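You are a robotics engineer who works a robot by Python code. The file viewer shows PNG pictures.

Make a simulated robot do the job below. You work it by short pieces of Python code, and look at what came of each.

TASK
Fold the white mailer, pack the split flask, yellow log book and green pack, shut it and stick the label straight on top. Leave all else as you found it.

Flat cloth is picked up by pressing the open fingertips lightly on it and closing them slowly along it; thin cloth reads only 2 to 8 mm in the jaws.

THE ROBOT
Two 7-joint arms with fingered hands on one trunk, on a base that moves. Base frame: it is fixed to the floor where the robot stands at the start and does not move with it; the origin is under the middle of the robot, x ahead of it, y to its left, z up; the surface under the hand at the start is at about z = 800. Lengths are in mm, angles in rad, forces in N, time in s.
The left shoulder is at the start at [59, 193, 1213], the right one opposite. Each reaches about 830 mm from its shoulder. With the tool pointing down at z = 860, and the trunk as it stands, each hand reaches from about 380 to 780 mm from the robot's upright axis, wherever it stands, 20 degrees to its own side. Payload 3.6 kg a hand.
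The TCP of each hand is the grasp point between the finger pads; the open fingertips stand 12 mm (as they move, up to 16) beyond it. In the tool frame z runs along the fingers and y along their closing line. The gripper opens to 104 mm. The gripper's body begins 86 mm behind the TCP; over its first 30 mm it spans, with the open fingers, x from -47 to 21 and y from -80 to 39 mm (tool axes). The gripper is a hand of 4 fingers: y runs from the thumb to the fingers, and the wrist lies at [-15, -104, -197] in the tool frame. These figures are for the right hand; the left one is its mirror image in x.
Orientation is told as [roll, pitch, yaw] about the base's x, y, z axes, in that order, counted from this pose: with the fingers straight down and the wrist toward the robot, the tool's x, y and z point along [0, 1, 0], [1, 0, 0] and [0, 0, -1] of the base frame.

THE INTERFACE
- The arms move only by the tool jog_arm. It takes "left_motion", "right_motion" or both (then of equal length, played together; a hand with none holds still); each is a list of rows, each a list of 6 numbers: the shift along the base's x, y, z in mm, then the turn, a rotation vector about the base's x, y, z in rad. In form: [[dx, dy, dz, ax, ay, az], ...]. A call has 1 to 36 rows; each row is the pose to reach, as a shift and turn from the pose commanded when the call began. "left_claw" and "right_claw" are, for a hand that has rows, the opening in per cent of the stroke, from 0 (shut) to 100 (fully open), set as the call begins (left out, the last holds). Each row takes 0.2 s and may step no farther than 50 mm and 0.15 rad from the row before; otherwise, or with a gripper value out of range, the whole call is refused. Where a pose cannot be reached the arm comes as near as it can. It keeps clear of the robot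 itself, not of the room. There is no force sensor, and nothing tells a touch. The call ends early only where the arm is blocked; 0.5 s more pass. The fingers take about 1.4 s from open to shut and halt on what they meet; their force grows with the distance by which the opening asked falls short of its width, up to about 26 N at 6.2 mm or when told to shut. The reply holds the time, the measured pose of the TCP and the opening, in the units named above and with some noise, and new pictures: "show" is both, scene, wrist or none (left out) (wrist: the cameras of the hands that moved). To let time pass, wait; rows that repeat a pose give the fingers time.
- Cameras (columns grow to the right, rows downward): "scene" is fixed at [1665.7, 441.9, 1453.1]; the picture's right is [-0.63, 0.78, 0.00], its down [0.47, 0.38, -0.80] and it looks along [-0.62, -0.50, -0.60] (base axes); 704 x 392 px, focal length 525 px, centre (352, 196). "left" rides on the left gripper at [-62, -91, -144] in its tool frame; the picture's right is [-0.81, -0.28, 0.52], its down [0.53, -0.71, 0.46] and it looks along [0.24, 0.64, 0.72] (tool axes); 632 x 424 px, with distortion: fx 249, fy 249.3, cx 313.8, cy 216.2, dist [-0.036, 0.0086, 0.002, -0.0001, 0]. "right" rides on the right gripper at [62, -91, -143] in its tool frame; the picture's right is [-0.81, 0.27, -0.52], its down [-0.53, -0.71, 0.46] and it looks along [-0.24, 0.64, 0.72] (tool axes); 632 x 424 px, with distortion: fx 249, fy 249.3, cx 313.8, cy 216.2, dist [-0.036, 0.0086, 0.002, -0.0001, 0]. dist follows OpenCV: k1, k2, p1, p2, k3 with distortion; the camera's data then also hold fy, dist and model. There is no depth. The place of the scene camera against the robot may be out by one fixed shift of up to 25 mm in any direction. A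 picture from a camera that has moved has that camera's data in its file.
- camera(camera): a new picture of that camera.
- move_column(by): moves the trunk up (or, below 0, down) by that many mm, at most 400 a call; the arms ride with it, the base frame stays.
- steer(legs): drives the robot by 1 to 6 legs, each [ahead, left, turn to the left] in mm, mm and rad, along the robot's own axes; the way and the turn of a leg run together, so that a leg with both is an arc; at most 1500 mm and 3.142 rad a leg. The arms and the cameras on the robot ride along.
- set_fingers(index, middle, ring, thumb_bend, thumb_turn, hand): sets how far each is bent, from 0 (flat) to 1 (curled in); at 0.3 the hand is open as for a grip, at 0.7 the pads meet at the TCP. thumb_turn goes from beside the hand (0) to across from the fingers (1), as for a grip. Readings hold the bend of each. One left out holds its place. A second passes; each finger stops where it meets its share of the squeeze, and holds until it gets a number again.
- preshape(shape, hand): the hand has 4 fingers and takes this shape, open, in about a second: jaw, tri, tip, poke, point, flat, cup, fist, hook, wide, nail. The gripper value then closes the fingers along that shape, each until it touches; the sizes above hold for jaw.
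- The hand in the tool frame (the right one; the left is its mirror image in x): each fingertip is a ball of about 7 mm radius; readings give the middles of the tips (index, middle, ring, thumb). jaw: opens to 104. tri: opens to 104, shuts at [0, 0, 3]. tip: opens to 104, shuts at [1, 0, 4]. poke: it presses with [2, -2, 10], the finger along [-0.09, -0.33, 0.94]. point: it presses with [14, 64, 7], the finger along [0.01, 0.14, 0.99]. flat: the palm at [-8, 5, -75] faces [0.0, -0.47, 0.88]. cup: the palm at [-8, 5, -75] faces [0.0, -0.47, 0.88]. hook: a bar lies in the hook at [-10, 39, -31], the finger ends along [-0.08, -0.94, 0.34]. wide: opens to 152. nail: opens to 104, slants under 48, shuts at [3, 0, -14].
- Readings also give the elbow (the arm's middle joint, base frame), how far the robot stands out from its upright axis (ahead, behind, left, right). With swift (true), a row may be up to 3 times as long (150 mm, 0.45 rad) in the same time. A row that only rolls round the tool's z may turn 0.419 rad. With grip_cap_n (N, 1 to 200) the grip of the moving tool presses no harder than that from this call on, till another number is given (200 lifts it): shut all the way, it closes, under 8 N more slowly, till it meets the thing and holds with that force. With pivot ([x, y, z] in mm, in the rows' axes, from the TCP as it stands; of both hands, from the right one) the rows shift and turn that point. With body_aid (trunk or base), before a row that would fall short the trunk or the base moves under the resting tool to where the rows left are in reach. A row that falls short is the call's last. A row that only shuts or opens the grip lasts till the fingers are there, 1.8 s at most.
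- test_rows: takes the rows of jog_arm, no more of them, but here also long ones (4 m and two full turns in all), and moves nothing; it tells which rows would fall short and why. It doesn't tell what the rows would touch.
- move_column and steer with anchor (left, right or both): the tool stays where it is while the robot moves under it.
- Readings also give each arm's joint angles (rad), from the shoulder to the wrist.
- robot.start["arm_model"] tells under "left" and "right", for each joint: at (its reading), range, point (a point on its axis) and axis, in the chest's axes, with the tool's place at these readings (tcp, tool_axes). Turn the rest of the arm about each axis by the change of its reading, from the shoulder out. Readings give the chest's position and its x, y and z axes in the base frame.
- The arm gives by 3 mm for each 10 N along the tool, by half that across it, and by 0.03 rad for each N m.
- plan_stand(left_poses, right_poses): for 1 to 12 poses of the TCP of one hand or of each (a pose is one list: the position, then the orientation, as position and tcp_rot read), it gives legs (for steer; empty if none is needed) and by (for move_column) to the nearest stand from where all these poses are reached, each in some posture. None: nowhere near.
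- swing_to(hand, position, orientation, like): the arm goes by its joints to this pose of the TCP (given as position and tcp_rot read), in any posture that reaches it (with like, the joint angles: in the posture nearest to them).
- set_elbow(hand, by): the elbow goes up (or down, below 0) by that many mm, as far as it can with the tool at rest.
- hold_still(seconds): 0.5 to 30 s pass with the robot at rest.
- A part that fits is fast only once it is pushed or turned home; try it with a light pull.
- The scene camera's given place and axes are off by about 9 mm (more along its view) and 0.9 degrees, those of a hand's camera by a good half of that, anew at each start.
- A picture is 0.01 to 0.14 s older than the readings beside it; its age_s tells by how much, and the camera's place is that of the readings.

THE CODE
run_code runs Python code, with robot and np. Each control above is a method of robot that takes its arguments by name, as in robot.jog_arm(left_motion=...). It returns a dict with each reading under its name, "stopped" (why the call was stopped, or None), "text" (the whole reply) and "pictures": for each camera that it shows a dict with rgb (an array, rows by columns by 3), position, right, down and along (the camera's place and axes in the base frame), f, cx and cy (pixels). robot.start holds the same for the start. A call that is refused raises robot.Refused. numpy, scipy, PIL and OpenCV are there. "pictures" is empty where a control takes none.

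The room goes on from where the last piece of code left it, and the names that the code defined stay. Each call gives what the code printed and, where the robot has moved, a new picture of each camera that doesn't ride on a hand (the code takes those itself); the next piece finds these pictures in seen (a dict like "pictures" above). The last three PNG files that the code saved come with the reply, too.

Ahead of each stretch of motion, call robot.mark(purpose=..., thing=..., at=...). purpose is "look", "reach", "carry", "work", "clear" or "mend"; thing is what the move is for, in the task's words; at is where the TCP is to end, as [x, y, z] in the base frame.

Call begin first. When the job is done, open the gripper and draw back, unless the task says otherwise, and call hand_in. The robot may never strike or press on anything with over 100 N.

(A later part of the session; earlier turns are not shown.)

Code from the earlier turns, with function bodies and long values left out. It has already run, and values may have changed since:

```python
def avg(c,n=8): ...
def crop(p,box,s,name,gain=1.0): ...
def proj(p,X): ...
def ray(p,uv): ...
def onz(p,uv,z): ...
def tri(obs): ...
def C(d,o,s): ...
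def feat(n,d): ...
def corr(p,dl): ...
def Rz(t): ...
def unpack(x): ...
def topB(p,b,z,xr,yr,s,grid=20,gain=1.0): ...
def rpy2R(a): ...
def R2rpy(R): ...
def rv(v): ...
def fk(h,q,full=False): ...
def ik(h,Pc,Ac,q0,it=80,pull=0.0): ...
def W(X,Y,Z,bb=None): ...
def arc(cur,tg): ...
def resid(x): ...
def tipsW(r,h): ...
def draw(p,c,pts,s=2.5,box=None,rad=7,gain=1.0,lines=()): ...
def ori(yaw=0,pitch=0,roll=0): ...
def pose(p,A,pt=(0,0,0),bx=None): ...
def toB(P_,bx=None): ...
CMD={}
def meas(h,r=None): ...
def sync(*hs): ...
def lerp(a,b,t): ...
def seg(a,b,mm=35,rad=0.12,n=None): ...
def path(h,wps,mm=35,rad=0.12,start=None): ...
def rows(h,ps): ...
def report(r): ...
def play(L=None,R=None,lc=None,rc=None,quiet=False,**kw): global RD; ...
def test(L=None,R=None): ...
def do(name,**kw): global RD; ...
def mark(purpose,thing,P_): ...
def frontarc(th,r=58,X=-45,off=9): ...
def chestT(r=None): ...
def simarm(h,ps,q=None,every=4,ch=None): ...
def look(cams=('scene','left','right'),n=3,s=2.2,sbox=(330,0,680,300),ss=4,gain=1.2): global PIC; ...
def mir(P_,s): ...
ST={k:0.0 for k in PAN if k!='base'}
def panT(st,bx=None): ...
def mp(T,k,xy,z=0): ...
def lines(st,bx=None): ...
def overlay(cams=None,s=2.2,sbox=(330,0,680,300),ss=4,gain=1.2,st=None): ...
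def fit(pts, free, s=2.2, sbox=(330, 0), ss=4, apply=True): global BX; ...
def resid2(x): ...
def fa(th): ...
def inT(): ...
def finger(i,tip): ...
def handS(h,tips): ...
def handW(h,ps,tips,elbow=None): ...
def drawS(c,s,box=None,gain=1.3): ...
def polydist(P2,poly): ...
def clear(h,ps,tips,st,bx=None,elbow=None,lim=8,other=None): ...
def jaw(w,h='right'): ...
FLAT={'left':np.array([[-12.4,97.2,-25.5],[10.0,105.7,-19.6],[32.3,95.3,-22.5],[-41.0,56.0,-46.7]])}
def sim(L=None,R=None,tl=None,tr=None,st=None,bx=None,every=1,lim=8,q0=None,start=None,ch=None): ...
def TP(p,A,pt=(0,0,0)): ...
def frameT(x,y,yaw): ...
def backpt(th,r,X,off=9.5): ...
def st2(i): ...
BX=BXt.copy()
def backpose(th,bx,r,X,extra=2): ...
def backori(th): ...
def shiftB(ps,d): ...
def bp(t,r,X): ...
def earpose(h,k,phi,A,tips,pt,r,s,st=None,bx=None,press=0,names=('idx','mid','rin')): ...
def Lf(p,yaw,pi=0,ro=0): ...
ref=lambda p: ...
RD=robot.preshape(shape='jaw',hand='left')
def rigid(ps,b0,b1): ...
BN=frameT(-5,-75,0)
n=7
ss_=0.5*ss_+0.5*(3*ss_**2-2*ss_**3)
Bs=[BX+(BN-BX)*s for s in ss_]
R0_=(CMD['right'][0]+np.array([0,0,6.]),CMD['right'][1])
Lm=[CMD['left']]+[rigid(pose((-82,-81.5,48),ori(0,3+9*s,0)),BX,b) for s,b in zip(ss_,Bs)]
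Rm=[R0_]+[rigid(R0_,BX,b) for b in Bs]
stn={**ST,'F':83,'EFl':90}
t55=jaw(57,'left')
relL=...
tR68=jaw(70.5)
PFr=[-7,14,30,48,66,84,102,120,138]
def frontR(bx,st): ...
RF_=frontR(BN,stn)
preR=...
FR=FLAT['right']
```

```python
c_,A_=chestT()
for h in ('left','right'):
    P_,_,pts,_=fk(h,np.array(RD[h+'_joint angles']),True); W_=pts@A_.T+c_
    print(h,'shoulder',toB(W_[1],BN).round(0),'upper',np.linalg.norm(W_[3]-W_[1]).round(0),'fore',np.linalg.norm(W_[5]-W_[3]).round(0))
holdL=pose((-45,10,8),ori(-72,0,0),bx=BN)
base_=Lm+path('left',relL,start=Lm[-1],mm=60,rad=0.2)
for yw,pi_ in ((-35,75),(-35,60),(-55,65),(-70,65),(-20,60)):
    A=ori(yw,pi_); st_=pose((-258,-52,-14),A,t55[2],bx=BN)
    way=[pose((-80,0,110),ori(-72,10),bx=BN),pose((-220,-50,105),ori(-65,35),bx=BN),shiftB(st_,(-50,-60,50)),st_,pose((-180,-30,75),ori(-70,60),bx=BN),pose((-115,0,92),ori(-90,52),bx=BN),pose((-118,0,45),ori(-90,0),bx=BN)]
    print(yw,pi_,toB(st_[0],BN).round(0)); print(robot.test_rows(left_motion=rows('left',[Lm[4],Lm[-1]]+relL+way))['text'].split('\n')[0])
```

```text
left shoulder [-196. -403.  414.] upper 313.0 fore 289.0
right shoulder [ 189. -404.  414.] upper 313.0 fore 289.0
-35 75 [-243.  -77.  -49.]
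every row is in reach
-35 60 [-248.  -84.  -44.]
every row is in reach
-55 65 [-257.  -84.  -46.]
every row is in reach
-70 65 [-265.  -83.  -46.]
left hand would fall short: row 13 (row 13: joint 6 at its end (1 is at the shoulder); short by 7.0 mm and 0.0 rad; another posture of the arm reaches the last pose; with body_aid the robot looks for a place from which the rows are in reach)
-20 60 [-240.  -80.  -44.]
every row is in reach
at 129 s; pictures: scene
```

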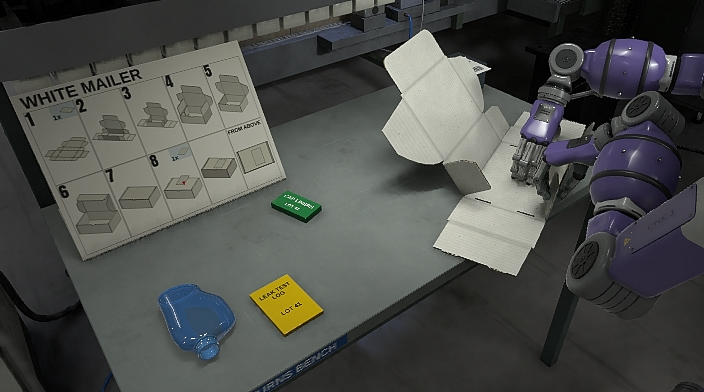

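```python
mark('carry','white mailer',Rm[-1])
play(L=Lm,R=Rm)
BX=BN.copy()
report(RD); look(); overlay()
```

```text
left tcp [-185.3  -86.7   47.2] err [-1.   1.  -0.8] [-4. -3.  1.] w 0.0 bend [0.67, 0.7, 0.7, 0.7, 1.0] elbow [-540. -201.  159.]
   tips [[-175.0, -79.1, 43.8], [-193.9, -77.5, 42.7], [-207.7, -68.4, 48.9], [-185.9, -88.8, 43.5]] q [ 0.66  0.65 -1.04  2.37 -0.24 -1.54  1.16]
right tcp [-56.4 -77.7  14.9] err [0.5 3.3 2.9] [13.  6.  4.] w 92.0 bend [0.35, 0.34, 0.35, 0.35, 0.98] elbow [ 151. -382.  206.]
   tips [[-106.2, -58.3, 10.3], [-98.7, -43.0, 10.6], [-90.5, -28.9, 14.1], [-9.9, -102.0, 11.6]] q [ 1.09  0.58 -0.98  1.71  1.24 -1.14 -0.69]
t 130.6 stopped None chest [-244. -433.  421.] {"left joints allow a turn about the tool's z of": [5.585, -1.222], "right joints allow a turn about the tool's z of": [2.094, -2.618]}
left tcp [-83.3 -80.9  47.2] err [-1.3  0.6 -0.8] [-2. -4.  1.] w 0.0 bend [0.67, 0.7, 0.7, 0.7, 1.0] elbow [-366. -324.  159.]
   tips [[-76.7, -69.9, 43.8], [-94.7, -75.8, 42.7], [-111.1, -72.8, 48.9], [-83.0, -83.1, 43.5]] q [ 0.66  0.65 -1.04  2.37 -0.24 -1.54  1.16]
right tcp [ 32.  -22.7  14.9] err [-0.8  3.2  2.9] [10. 11.  4.] w 92.0 bend [0.35, 0.34, 0.35, 0.35, 0.98] elbow [ 341. -222.  205.]
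   tips [[-21.4, -24.1, 10.3], [-20.4, -7.1, 10.6], [-18.3, 9.1, 14.1], [84.3, -27.0, 11.6]] q [ 1.09  0.58 -0.98  1.71  1.24 -1.14 -0.69]
t 130.6 stopped None chest [  -3. -423.  421.] {"left joints allow a turn about the tool's z of": [5.585, -1.222], "right joints allow a turn about the tool's z of": [2.094, -2.618]}
at 131 s; pictures: scene, scene.png, left.png, right.png
```

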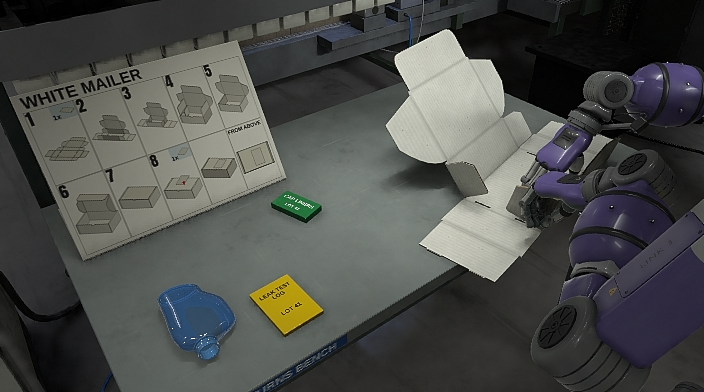

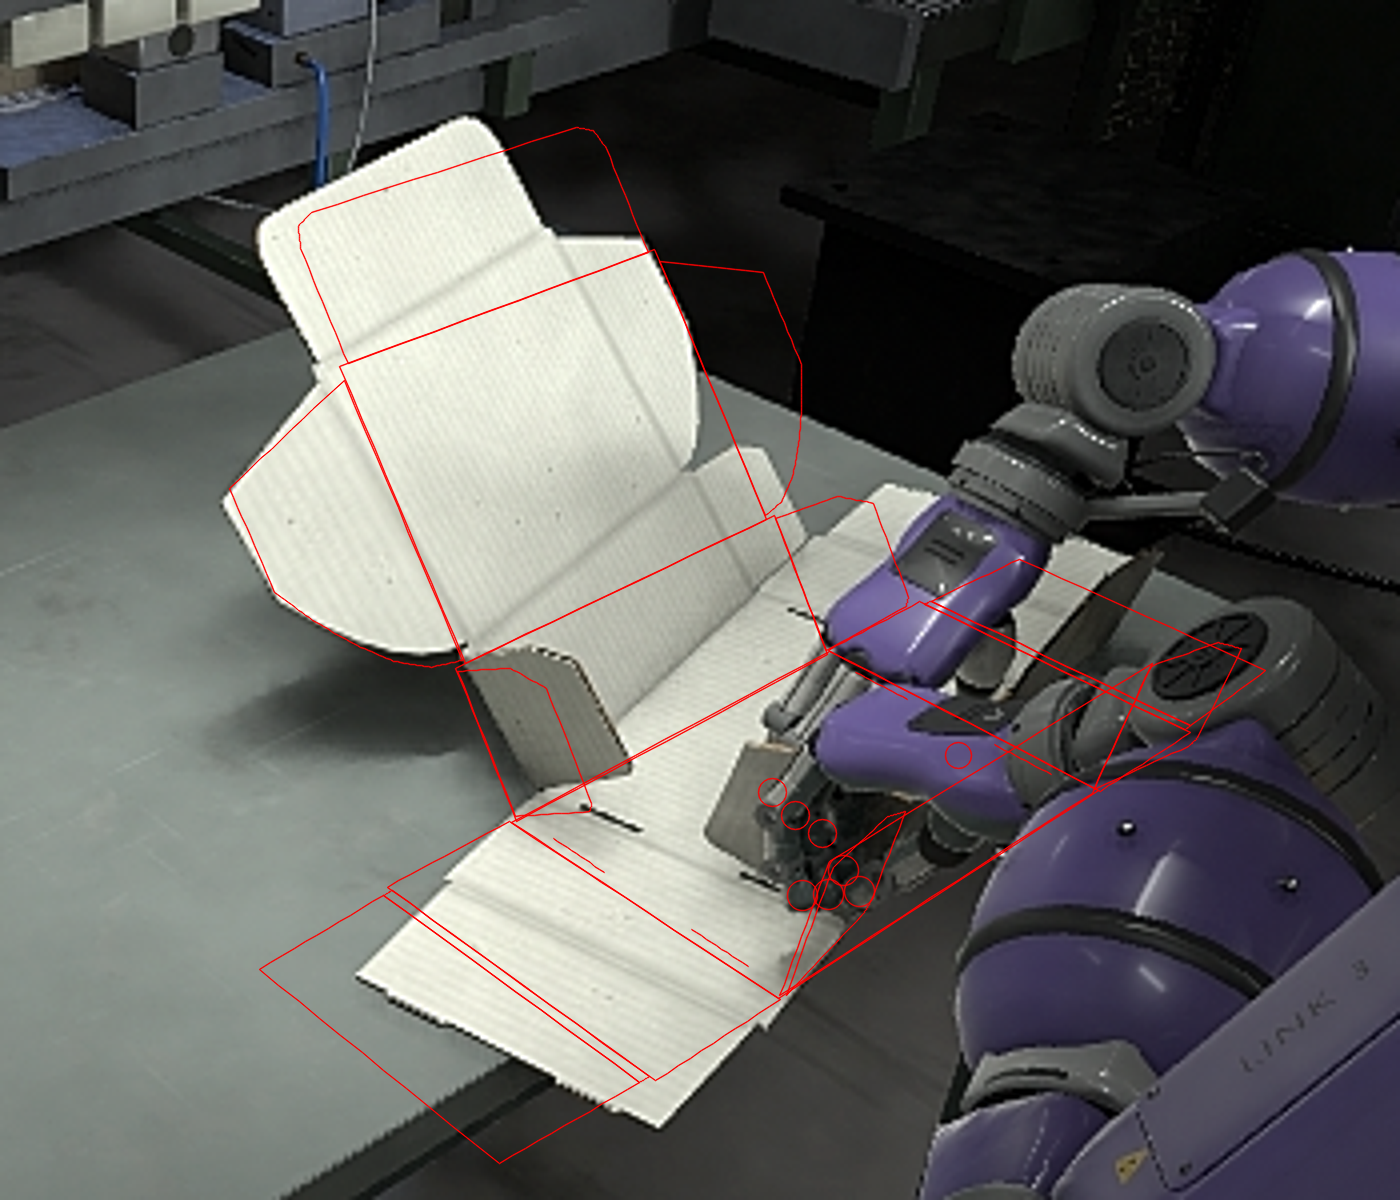

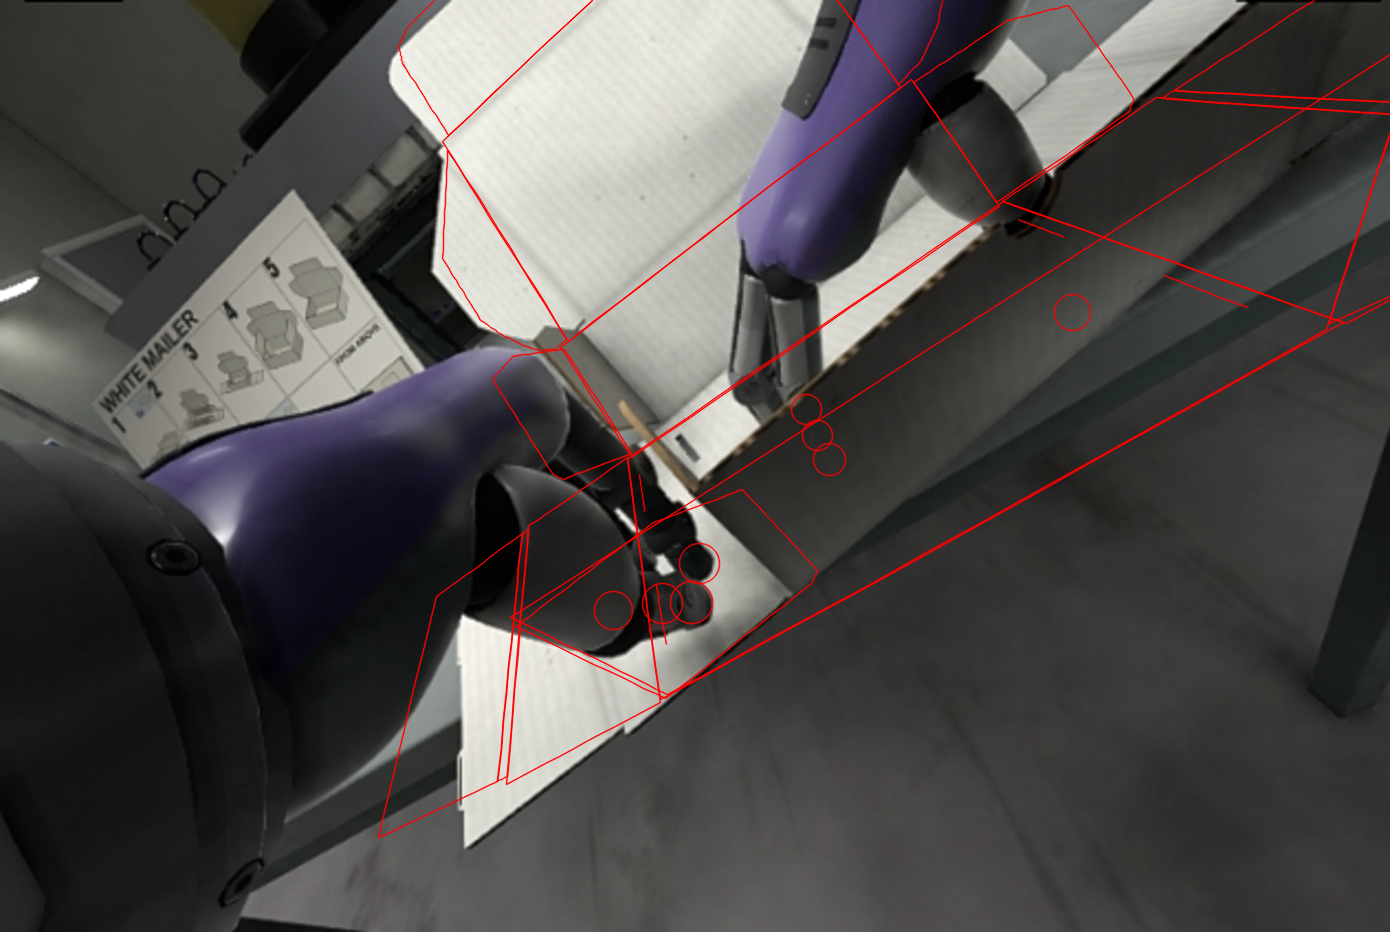

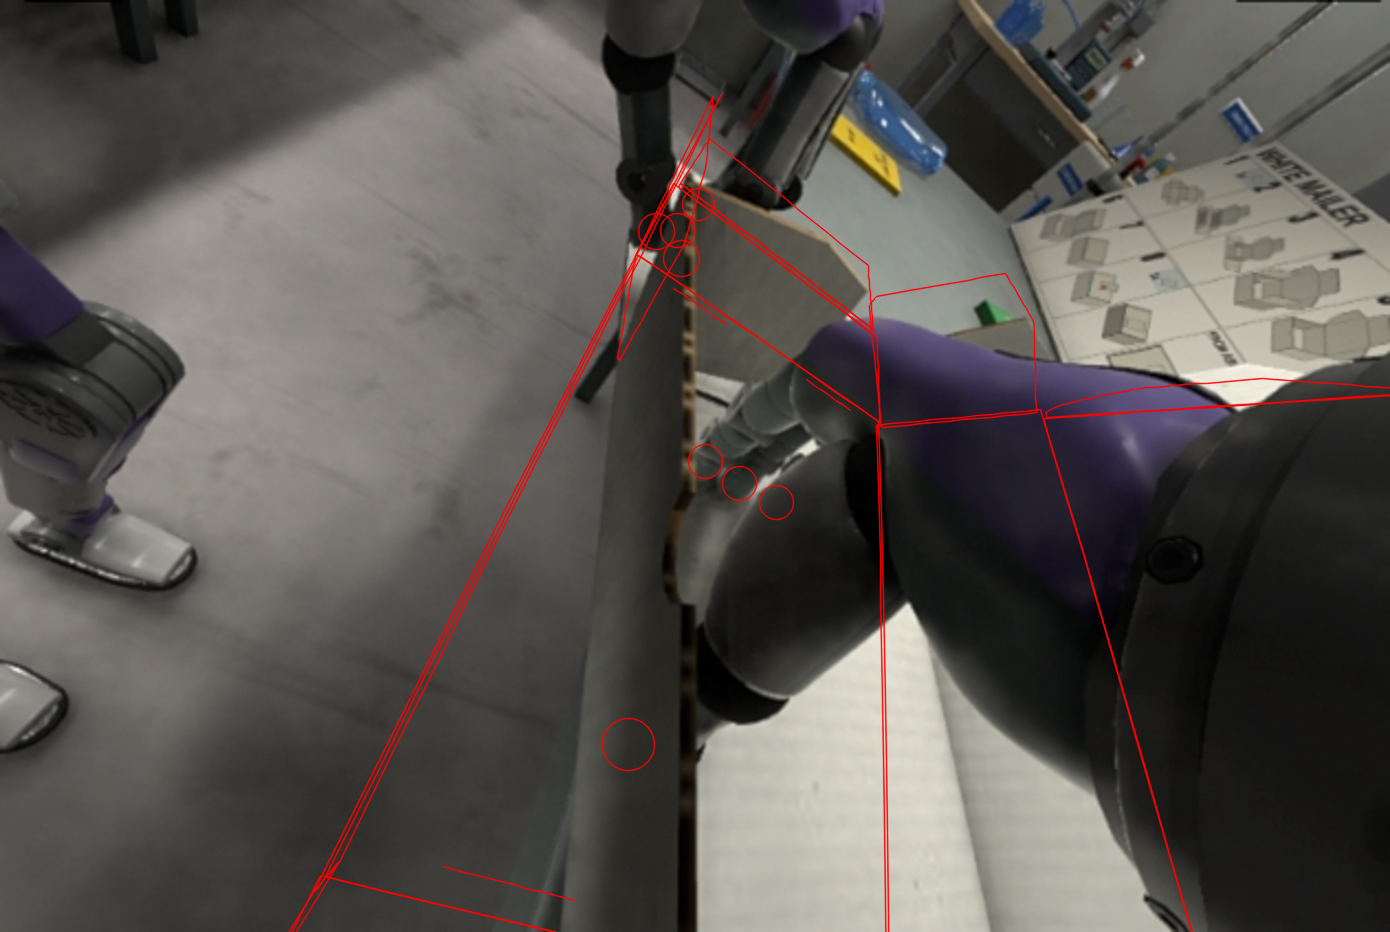

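```python
ST['F']=85; ST['EFl']=88
fit([('scene','Il',(-297.5,75.8),(356,975)),('scene','Il',(-297.5,-75.8),(660,1128)),('scene','Ol',(-210,83),(443,880)),('scene','Ol',(-210,-83),(767,1028)),('scene','Ir',(297.5,75.8),(882,485)),
     ('scene','Wl',(-189.1,291.9),(222,502)),('scene','L',(-116.5,325),(315,367)),('scene','L',(116.5,325),(552,229)),('scene','Wr',(189.1,291.9),(642,238)),('scene','B',(-123.2,165),(466,645)),('scene','EBl',(-200.8,89),(632,765)),('scene','EBl',(-200.8,146.8),(575,658)),
     ('scene','EFl',(-200.8,-146.8),(746,743)),('scene','EFl',(-200.8,-89),(705,832)),('right','EFl',(-200.8,-146.8),(866,288)),('right','EFl',(-175.1,-159.5),(827,241)),('left','F',(-123.2,-164.8),(699,484)),('left','F',(-123.2,-82),(790,595)),('left','Il',(-297.5,-75.8),(467,847))],['x','y','yaw','B','EBl','F','EFl'])
inT(); report(RD); overlay()
```

```text
{'x': 42.7, 'y': 39.4, 'yaw': 13.1, 'B': 51.2, 'EBl': 75.2, 'F': 79.1, 'EFl': 86.2} res [0.4 0.4 1.7 1.3 1.6 0.3 0.6 0.7 0.2 1.5 0.3 0.8 0.2 0.4 1.2 1.2 3.2 3.3 1.4]
box in table frame [ 37.7 -35.6   0. ] 13.1
left tcp [-150.1  -88.6   47.2] err [-1.2  0.9 -0.8] [-3. -3.  1.] w 0.0 bend [0.67, 0.7, 0.7, 0.7, 1.0] elbow [-481. -261.  159.]
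   tips [[-141.2, -79.3, 43.8], [-160.1, -81.0, 42.7], [-175.3, -74.3, 48.9], [-150.3, -90.8, 43.5]] q [ 0.66  0.65 -1.04  2.37 -0.24 -1.54  1.16]
right tcp [-24.6 -58.   14.9] err [-0.1  3.3  2.9] [12.  8.  4.] w 92.0 bend [0.35, 0.34, 0.35, 0.35, 0.98] elbow [ 231. -323.  206.]
   tips [[-76.9, -47.3, 10.3], [-72.1, -31.0, 10.6], [-66.3, -15.6, 14.1], [25.4, -74.1, 11.6]] q [ 1.09  0.58 -0.98  1.71  1.24 -1.14 -0.69]
t 130.6 stopped None chest [-150. -440.  421.] {"left joints allow a turn about the tool's z of": [5.585, -1.222], "right joints allow a turn about the tool's z of": [2.094, -2.618]}
at 131 s; pictures: scene.png, left.png, right.png
```

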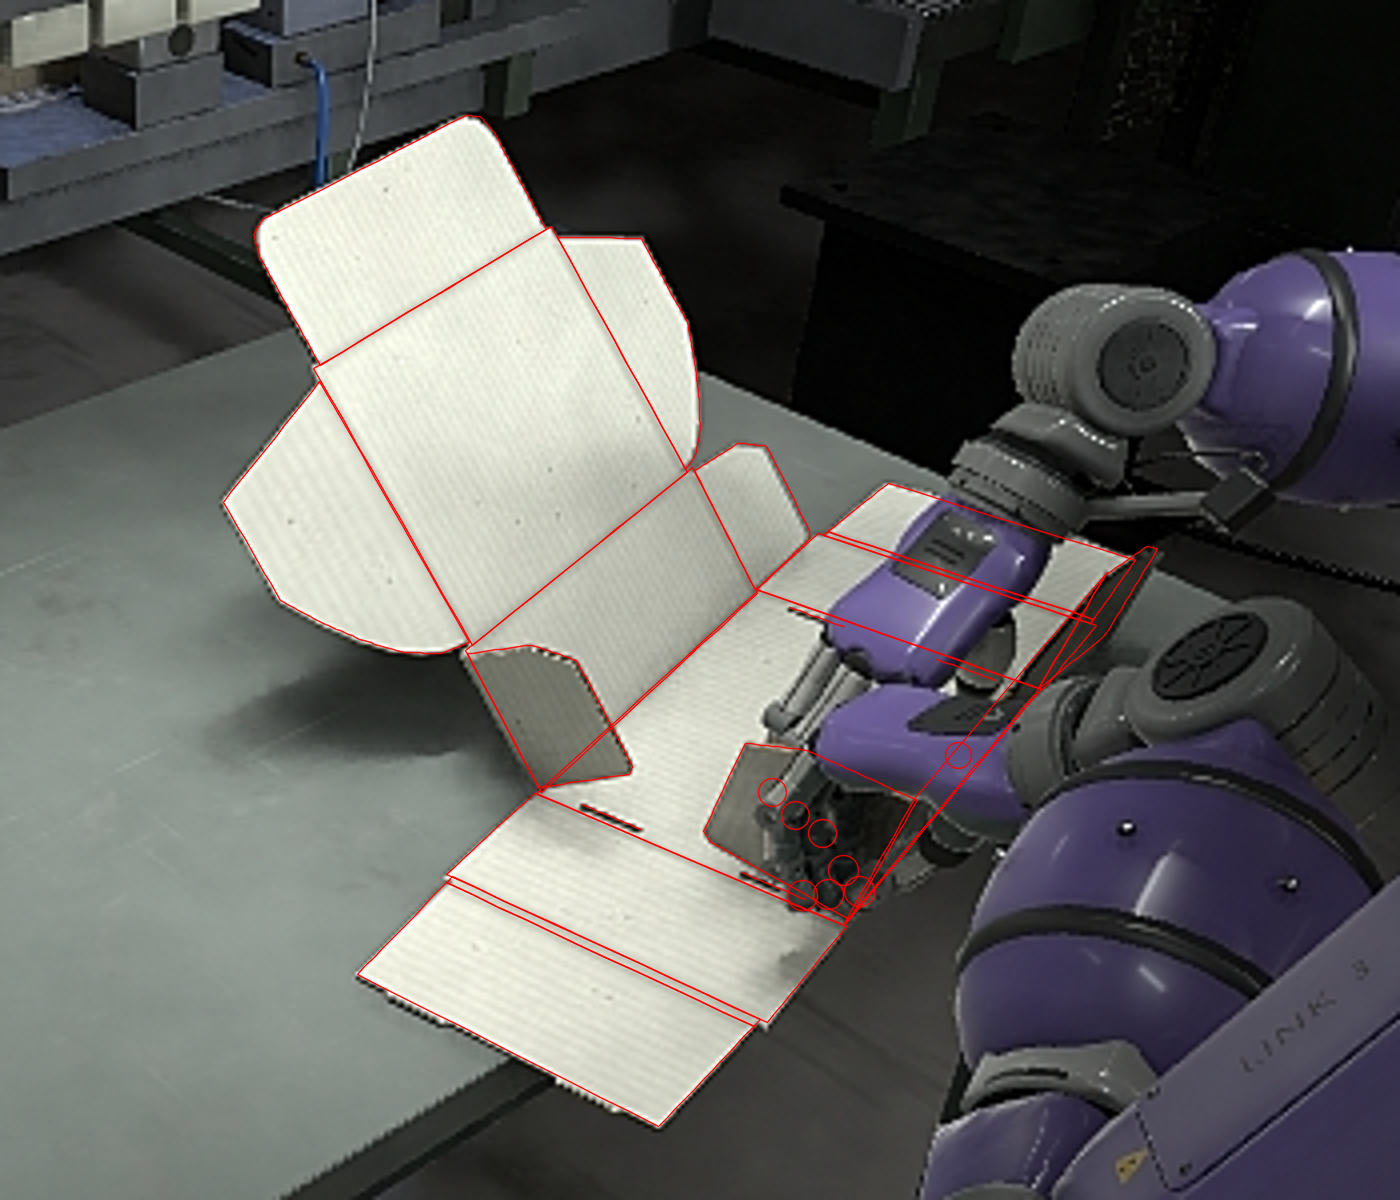

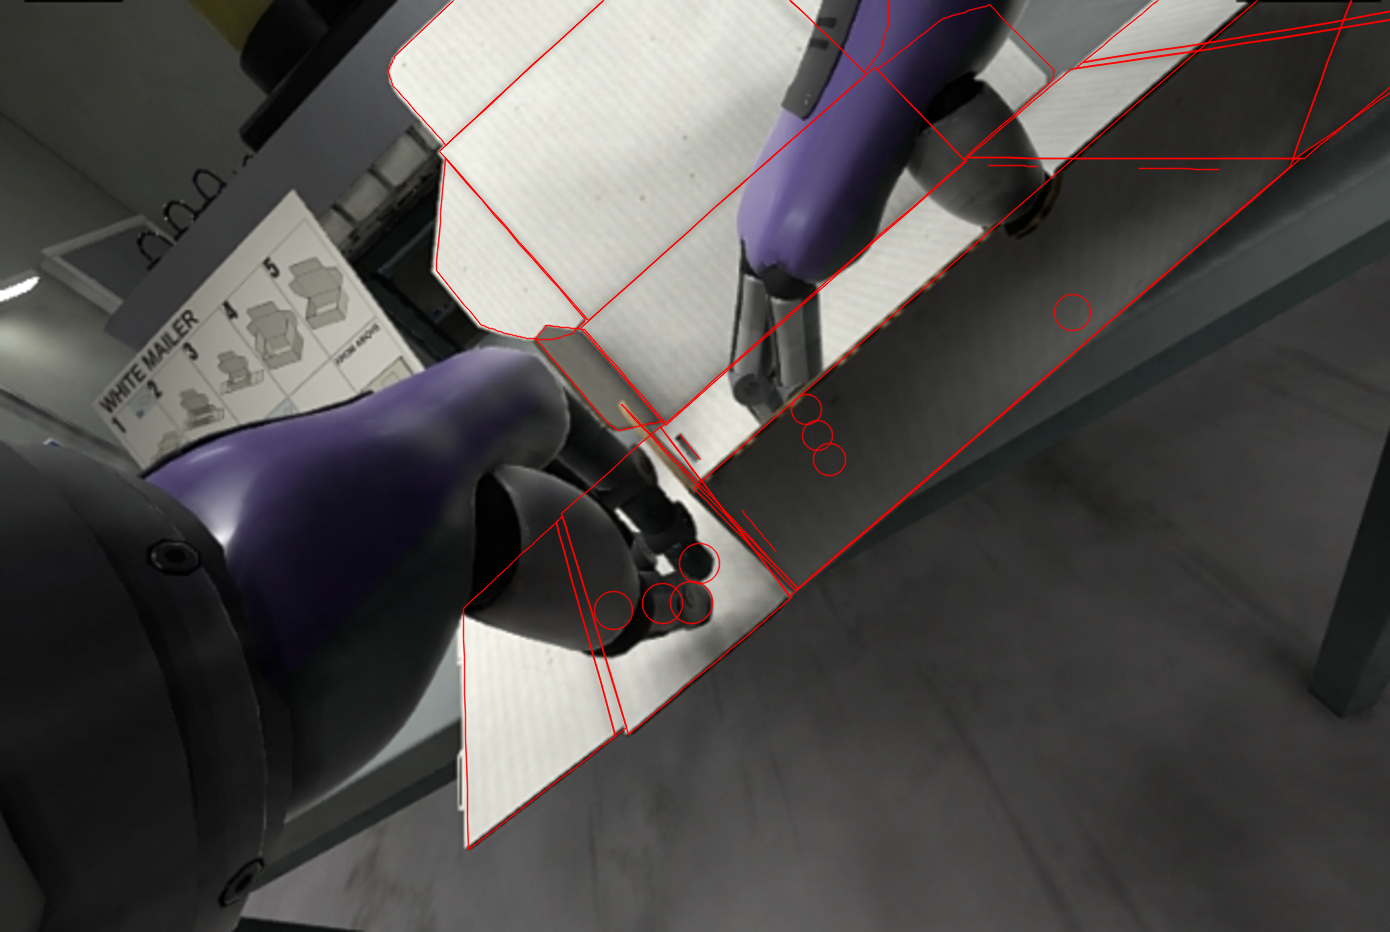

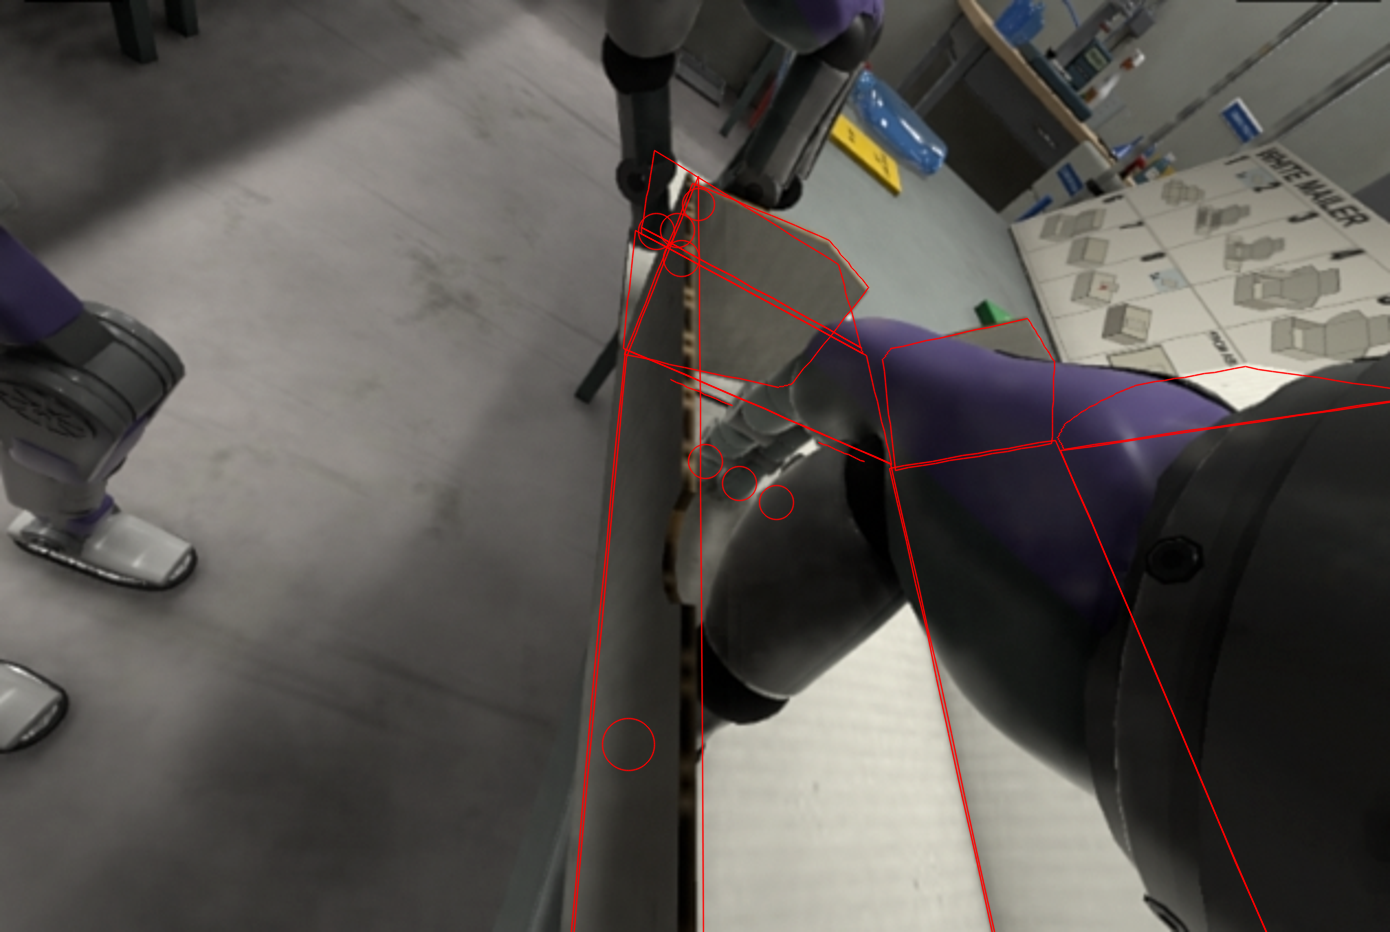

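```python
sync('left')
stn=dict(ST)
t57R=jaw(59); t90L=jaw(93,'left')
PB=[0,15,35,55,75,95,115,135,152]; BB=[52,57,65,68,68,66,60,54,49]
def oriBR(p): return ori(np.interp(p,[0,55,95,152],[10,12,22,42]),np.interp(p,[0,55,95,152],[-2,0,6,14]),np.interp(p,[0,55,95,152],[22,22,16,4]))
RB=[earpose('right','EBr',p,oriBR(p),t57R,t57R[0],np.interp(p,[0,55,152],[60,59,58]),np.interp(p,[0,55,152],[46,44,38]),{**stn,'B':b}) for p,b in zip(PB,BB)]
for p,ps in zip(PB,RB): print(p,toB(ps[0]).round(0),toB(t57R@ps[1].T+ps[0]).round(0).tolist())
holdL=pose((-58,-66,7),ori(-8,-1,0))
wpL=[pose((-156,-72,72),ori(-12,16,0)),pose((-140,-58,100),ori(-12,12,0)),pose((-92,-62,102),ori(-10,6,0)),pose((-60,-66,70),ori(-8,1,0)),pose((-58,-66,22),ori(-8,-1,0)),holdL+(15,)]
wpR=[pose((-20,-50,50),ori(72,0,0)),pose((10,-25,105),ori(64,0,4)),pose((100,40,120),ori(38,0,14)),shiftB(RB[0],(8,14,50)),shiftB(RB[0],(2,12,8))]
Rs=path('right',wpR,mm=45,rad=0.145); Ls=[CMD['left']]+path('left',wpL,mm=36,rad=0.145)
print(len(Ls),len(Rs)); test(L=Ls,R=Rs)
q=sim(L=Ls,R=Rs,tl=lambda i:jaw(min(93,74*0.2*(i+2)),'left'),tr=lambda i:jaw(max(59,92-74*0.2*(i+1))),st=stn,lim=10)
q=sim(L=[holdL],R=RB,tl=t90L,tr=t57R,st=lambda i:{**stn,'EBr':PB[i],'B':BB[i]},lim=12,q0=q)
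```

```text
0 [197.  89.  32.] [[183.0, 124.0, 27.0], [199.0, 126.0, 21.0], [215.0, 130.0, 19.0], [202.0, 52.0, 28.0]]
15 [199.  69.  46.] [[184.0, 104.0, 41.0], [200.0, 106.0, 35.0], [215.0, 110.0, 33.0], [203.0, 32.0, 42.0]]
35 [192.  42.  58.] [[177.0, 76.0, 53.0], [192.0, 79.0, 47.0], [208.0, 83.0, 45.0], [197.0, 5.0, 53.0]]
55 [179.  24.  62.] [[164.0, 58.0, 58.0], [179.0, 61.0, 52.0], [195.0, 66.0, 50.0], [185.0, -13.0, 57.0]]
75 [164.  14.  64.] [[146.0, 47.0, 61.0], [161.0, 52.0, 56.0], [177.0, 58.0, 55.0], [173.0, -22.0, 57.0]]
95 [147.  14.  64.] [[126.0, 45.0, 63.0], [141.0, 52.0, 59.0], [156.0, 59.0, 58.0], [159.0, -21.0, 55.0]]
115 [130.  25.  64.] [[106.0, 53.0, 64.0], [120.0, 62.0, 61.0], [134.0, 71.0, 62.0], [146.0, -7.0, 53.0]]
135 [115.  41.  58.] [[88.0, 67.0, 60.0], [101.0, 78.0, 58.0], [114.0, 88.0, 60.0], [135.0, 12.0, 46.0]]
152 [106.  56.  51.] [[77.0, 79.0, 54.0], [89.0, 91.0, 53.0], [101.0, 102.0, 56.0], [130.0, 30.0, 37.0]]
10 12
test: every row is in reach
left fingertips at the last pose, as now bent (base frame): [[807.0, 217.0, 802.0], [825.0, 220.0, 802.0], [841.0, 213.0, 807.0], [815.0, 228.0, 804.0]]
right fingertips at the last pose, as now bent (base frame): [[569.0, 11.0, 837.0], [553.0, 8.0, 830.0], [537.0, 6.0, 827.0], [546.0, 115.0, 839.0]]
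0  L q4=2.4 q6=-1.5 {EFl: idx2:-0o} R q4=1.7 q6=-1.2 {}
1  L q4=2.4 q6=-1.6 {EFl: idx4:7o} R q4=1.7 q6=-1.2 {}
2  L q4=2.4 q6=-1.7 {} R q4=1.7 q6=-1.3 {}
3  L q4=2.3 q6=-1.8 {F: th6:-2o, EFl: th6:-1o} R q4=1.6 q6=-1.3 {}
4  L q4=2.3 q6=-1.8 {F: th6:9o} R q4=1.5 q6=-1.3 {}
5  L q4=2.2 q6=-1.8 {} R q4=1.5 q6=-1.3 {}
6  L q4=2.1 q6=-1.8 {} R q4=1.4 q6=-1.3 {}
7  L q4=2.0 q6=-1.8 {F: th2:5o} R q4=1.2 q6=-1.2 {}
8  L q4=2.0 q6=-1.7 {base: idx6:6i, F: th1:-7o, table: idx6:9} R q4=1.1 q6=-1.2 {}
9  L q4=1.9 q6=-1.7 {base: idx6:-8o, F: th0:-11i, table: idx6:-6} R q4=1.0 q6=-1.2 {}
10  L q4=1.9 q6=-1.7 {base: idx6:-8o, F: th0:-11i, table: idx6:-6} R q4=0.8 q6=-1.1 {}
11  L q4=1.9 q6=-1.7 {base: idx6:-8o, F: th0:-11i, table: idx6:-6} R q4=0.7 q6=-1.1 {EBr: idx4:10o}
0  L q4=1.9 q6=-1.7 {base: idx6:-8o, F: th0:-11i, table: idx6:-6} R q4=0.8 q6=-1.0 {EBr: idx3:-0o, table: ring6:11}
1  L q4=1.9 q6=-1.7 {base: idx6:-8o, F: th0:-11i, table: idx6:-6} R q4=1.0 q6=-1.1 {EBr: idx3:-0o}
2  L q4=1.9 q6=-1.7 {base: idx6:-8o, F: th0:-11i, table: idx6:-6} R q4=1.2 q6=-1.1 {EBr: idx6:-0o}
3  L q4=1.9 q6=-1.7 {base: idx6:-8o, F: th0:-11i, table: idx6:-6} R q4=1.3 q6=-1.0 {EBr: idx6:-0o}
4  L q4=1.9 q6=-1.7 {base: idx6:-8o, F: th0:-11i, table: idx6:-6} R q4=1.4 q6=-1.0 {EBr: idx6:-0o}
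5  L q4=1.9 q6=-1.7 {base: idx6:-8o, F: th0:-11i, table: idx6:-6} R q4=1.5 q6=-1.0 {EBr: idx6:-0o}
6  L q4=1.9 q6=-1.7 {base: idx6:-8o, F: th0:-11i, table: idx6:-6} R q4=1.5 q6=-1.0 {EBr: idx6:-0o}
7  L q4=1.9 q6=-1.7 {base: idx6:-8o, F: th0:-11i, table: idx6:-6} R q4=1.4 q6=-0.9 {EBr: idx6:-0o}
8  L q4=1.9 q6=-1.7 {base: idx6:-8o, F: th0:-11i, table: idx6:-6} R q4=1.3 q6=-0.9 {EBr: ring6:-0o}
at 131 s; pictures: scene
```

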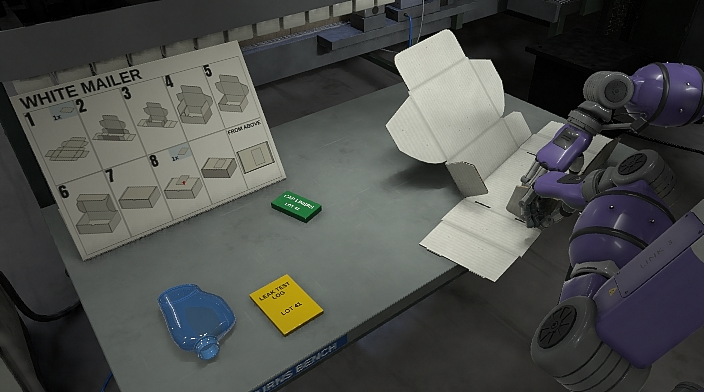

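```python
holdL=pose((-58,-67,7),ori(-8,-1,0))
wpL=[pose((-162,-76,74),ori(-12,16,0)),pose((-143,-68,106),ori(-12,12,0)),pose((-92,-72,106),ori(-10,6,0)),pose((-62,-80,66),ori(-8,1,0)),pose((-59,-81,20),ori(-8,-1,0)),pose((-59,-78,10),ori(-8,-1,0)),holdL+(15,)]
Ls=[CMD['left']]+path('left',wpL,mm=40,rad=0.145)
print(len(Ls),len(Rs))
q=sim(L=Ls,R=Rs,tl=lambda i:jaw(min(100,74*0.2*(i+2)),'left'),tr=lambda i:jaw(max(59,92-74*0.2*(i+1))),st=stn,lim=6)
mark('mend','white mailer (hold the base, reach the right back ear)',Rs[-1])
play(L=Ls,R=Rs,lc=96,rc=57)
ST['F']=88
look(); overlay()
```

```text
11 12
0  L q4=2.4 q6=-1.5 {EFl: idx2:-0o} R q4=1.7 q6=-1.2 {}
1  L q4=2.4 q6=-1.6 {} R q4=1.7 q6=-1.2 {}
2  L q4=2.4 q6=-1.7 {} R q4=1.7 q6=-1.3 {}
3  L q4=2.4 q6=-1.8 {} R q4=1.6 q6=-1.3 {}
4  L q4=2.3 q6=-1.9 {} R q4=1.5 q6=-1.3 {}
5  L q4=2.2 q6=-1.9 {} R q4=1.5 q6=-1.3 {}
6  L q4=2.1 q6=-1.8 {} R q4=1.4 q6=-1.3 {}
7  L q4=2.1 q6=-1.8 {} R q4=1.2 q6=-1.2 {}
8  L q4=2.0 q6=-1.7 {base: idx6:5i} R q4=1.1 q6=-1.2 {}
9  L q4=2.0 q6=-1.7 {base: idx6:-5i, F: th0:-1o, table: idx6:-3} R q4=1.0 q6=-1.2 {}
10  L q4=2.0 q6=-1.7 {base: idx6:-8i, F: th0:-11o, table: idx6:-6} R q4=0.8 q6=-1.1 {}
11  L q4=2.0 q6=-1.7 {base: idx6:-8i, F: th0:-11o, table: idx6:-6} R q4=0.7 q6=-1.1 {}
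left tcp [-56.3 -67.4  13.6] err [ 1.7 -0.4  6.6] [32. -5. -1.] w 97.1 bend [0.32, 0.29, 0.32, 0.33, 0.97] elbow [-360. -228.  141.]
   tips [[-42.1, -11.7, 11.6], [-58.6, -6.6, 10.1], [-74.6, -7.3, 14.4], [-64.2, -124.3, 10.4]] q [ 0.83  0.28 -1.04  1.97 -0.1  -1.66  1.13]
right tcp [198.7 102.1  40.3] err [-0.7  1.   0.1] [-1.  1. -3.] w 59.3 bend [0.47, 0.47, 0.47, 0.47, 1.0] elbow [ 221. -251.  269.]
   tips [[185.8, 137.0, 36.7], [200.5, 139.8, 30.8], [216.6, 144.2, 28.0], [204.4, 65.3, 38.5]] q [ 1.39  0.46 -0.7   0.68  1.42 -1.06 -0.45]
t 134.2 stopped None chest [-150. -440.  422.] {"left joints allow a turn about the tool's z of": [4.363, -1.047], "right joints allow a turn about the tool's z of": [1.571, -0.175]}
at 134 s; pictures: scene, scene.png, left.png, right.png
```

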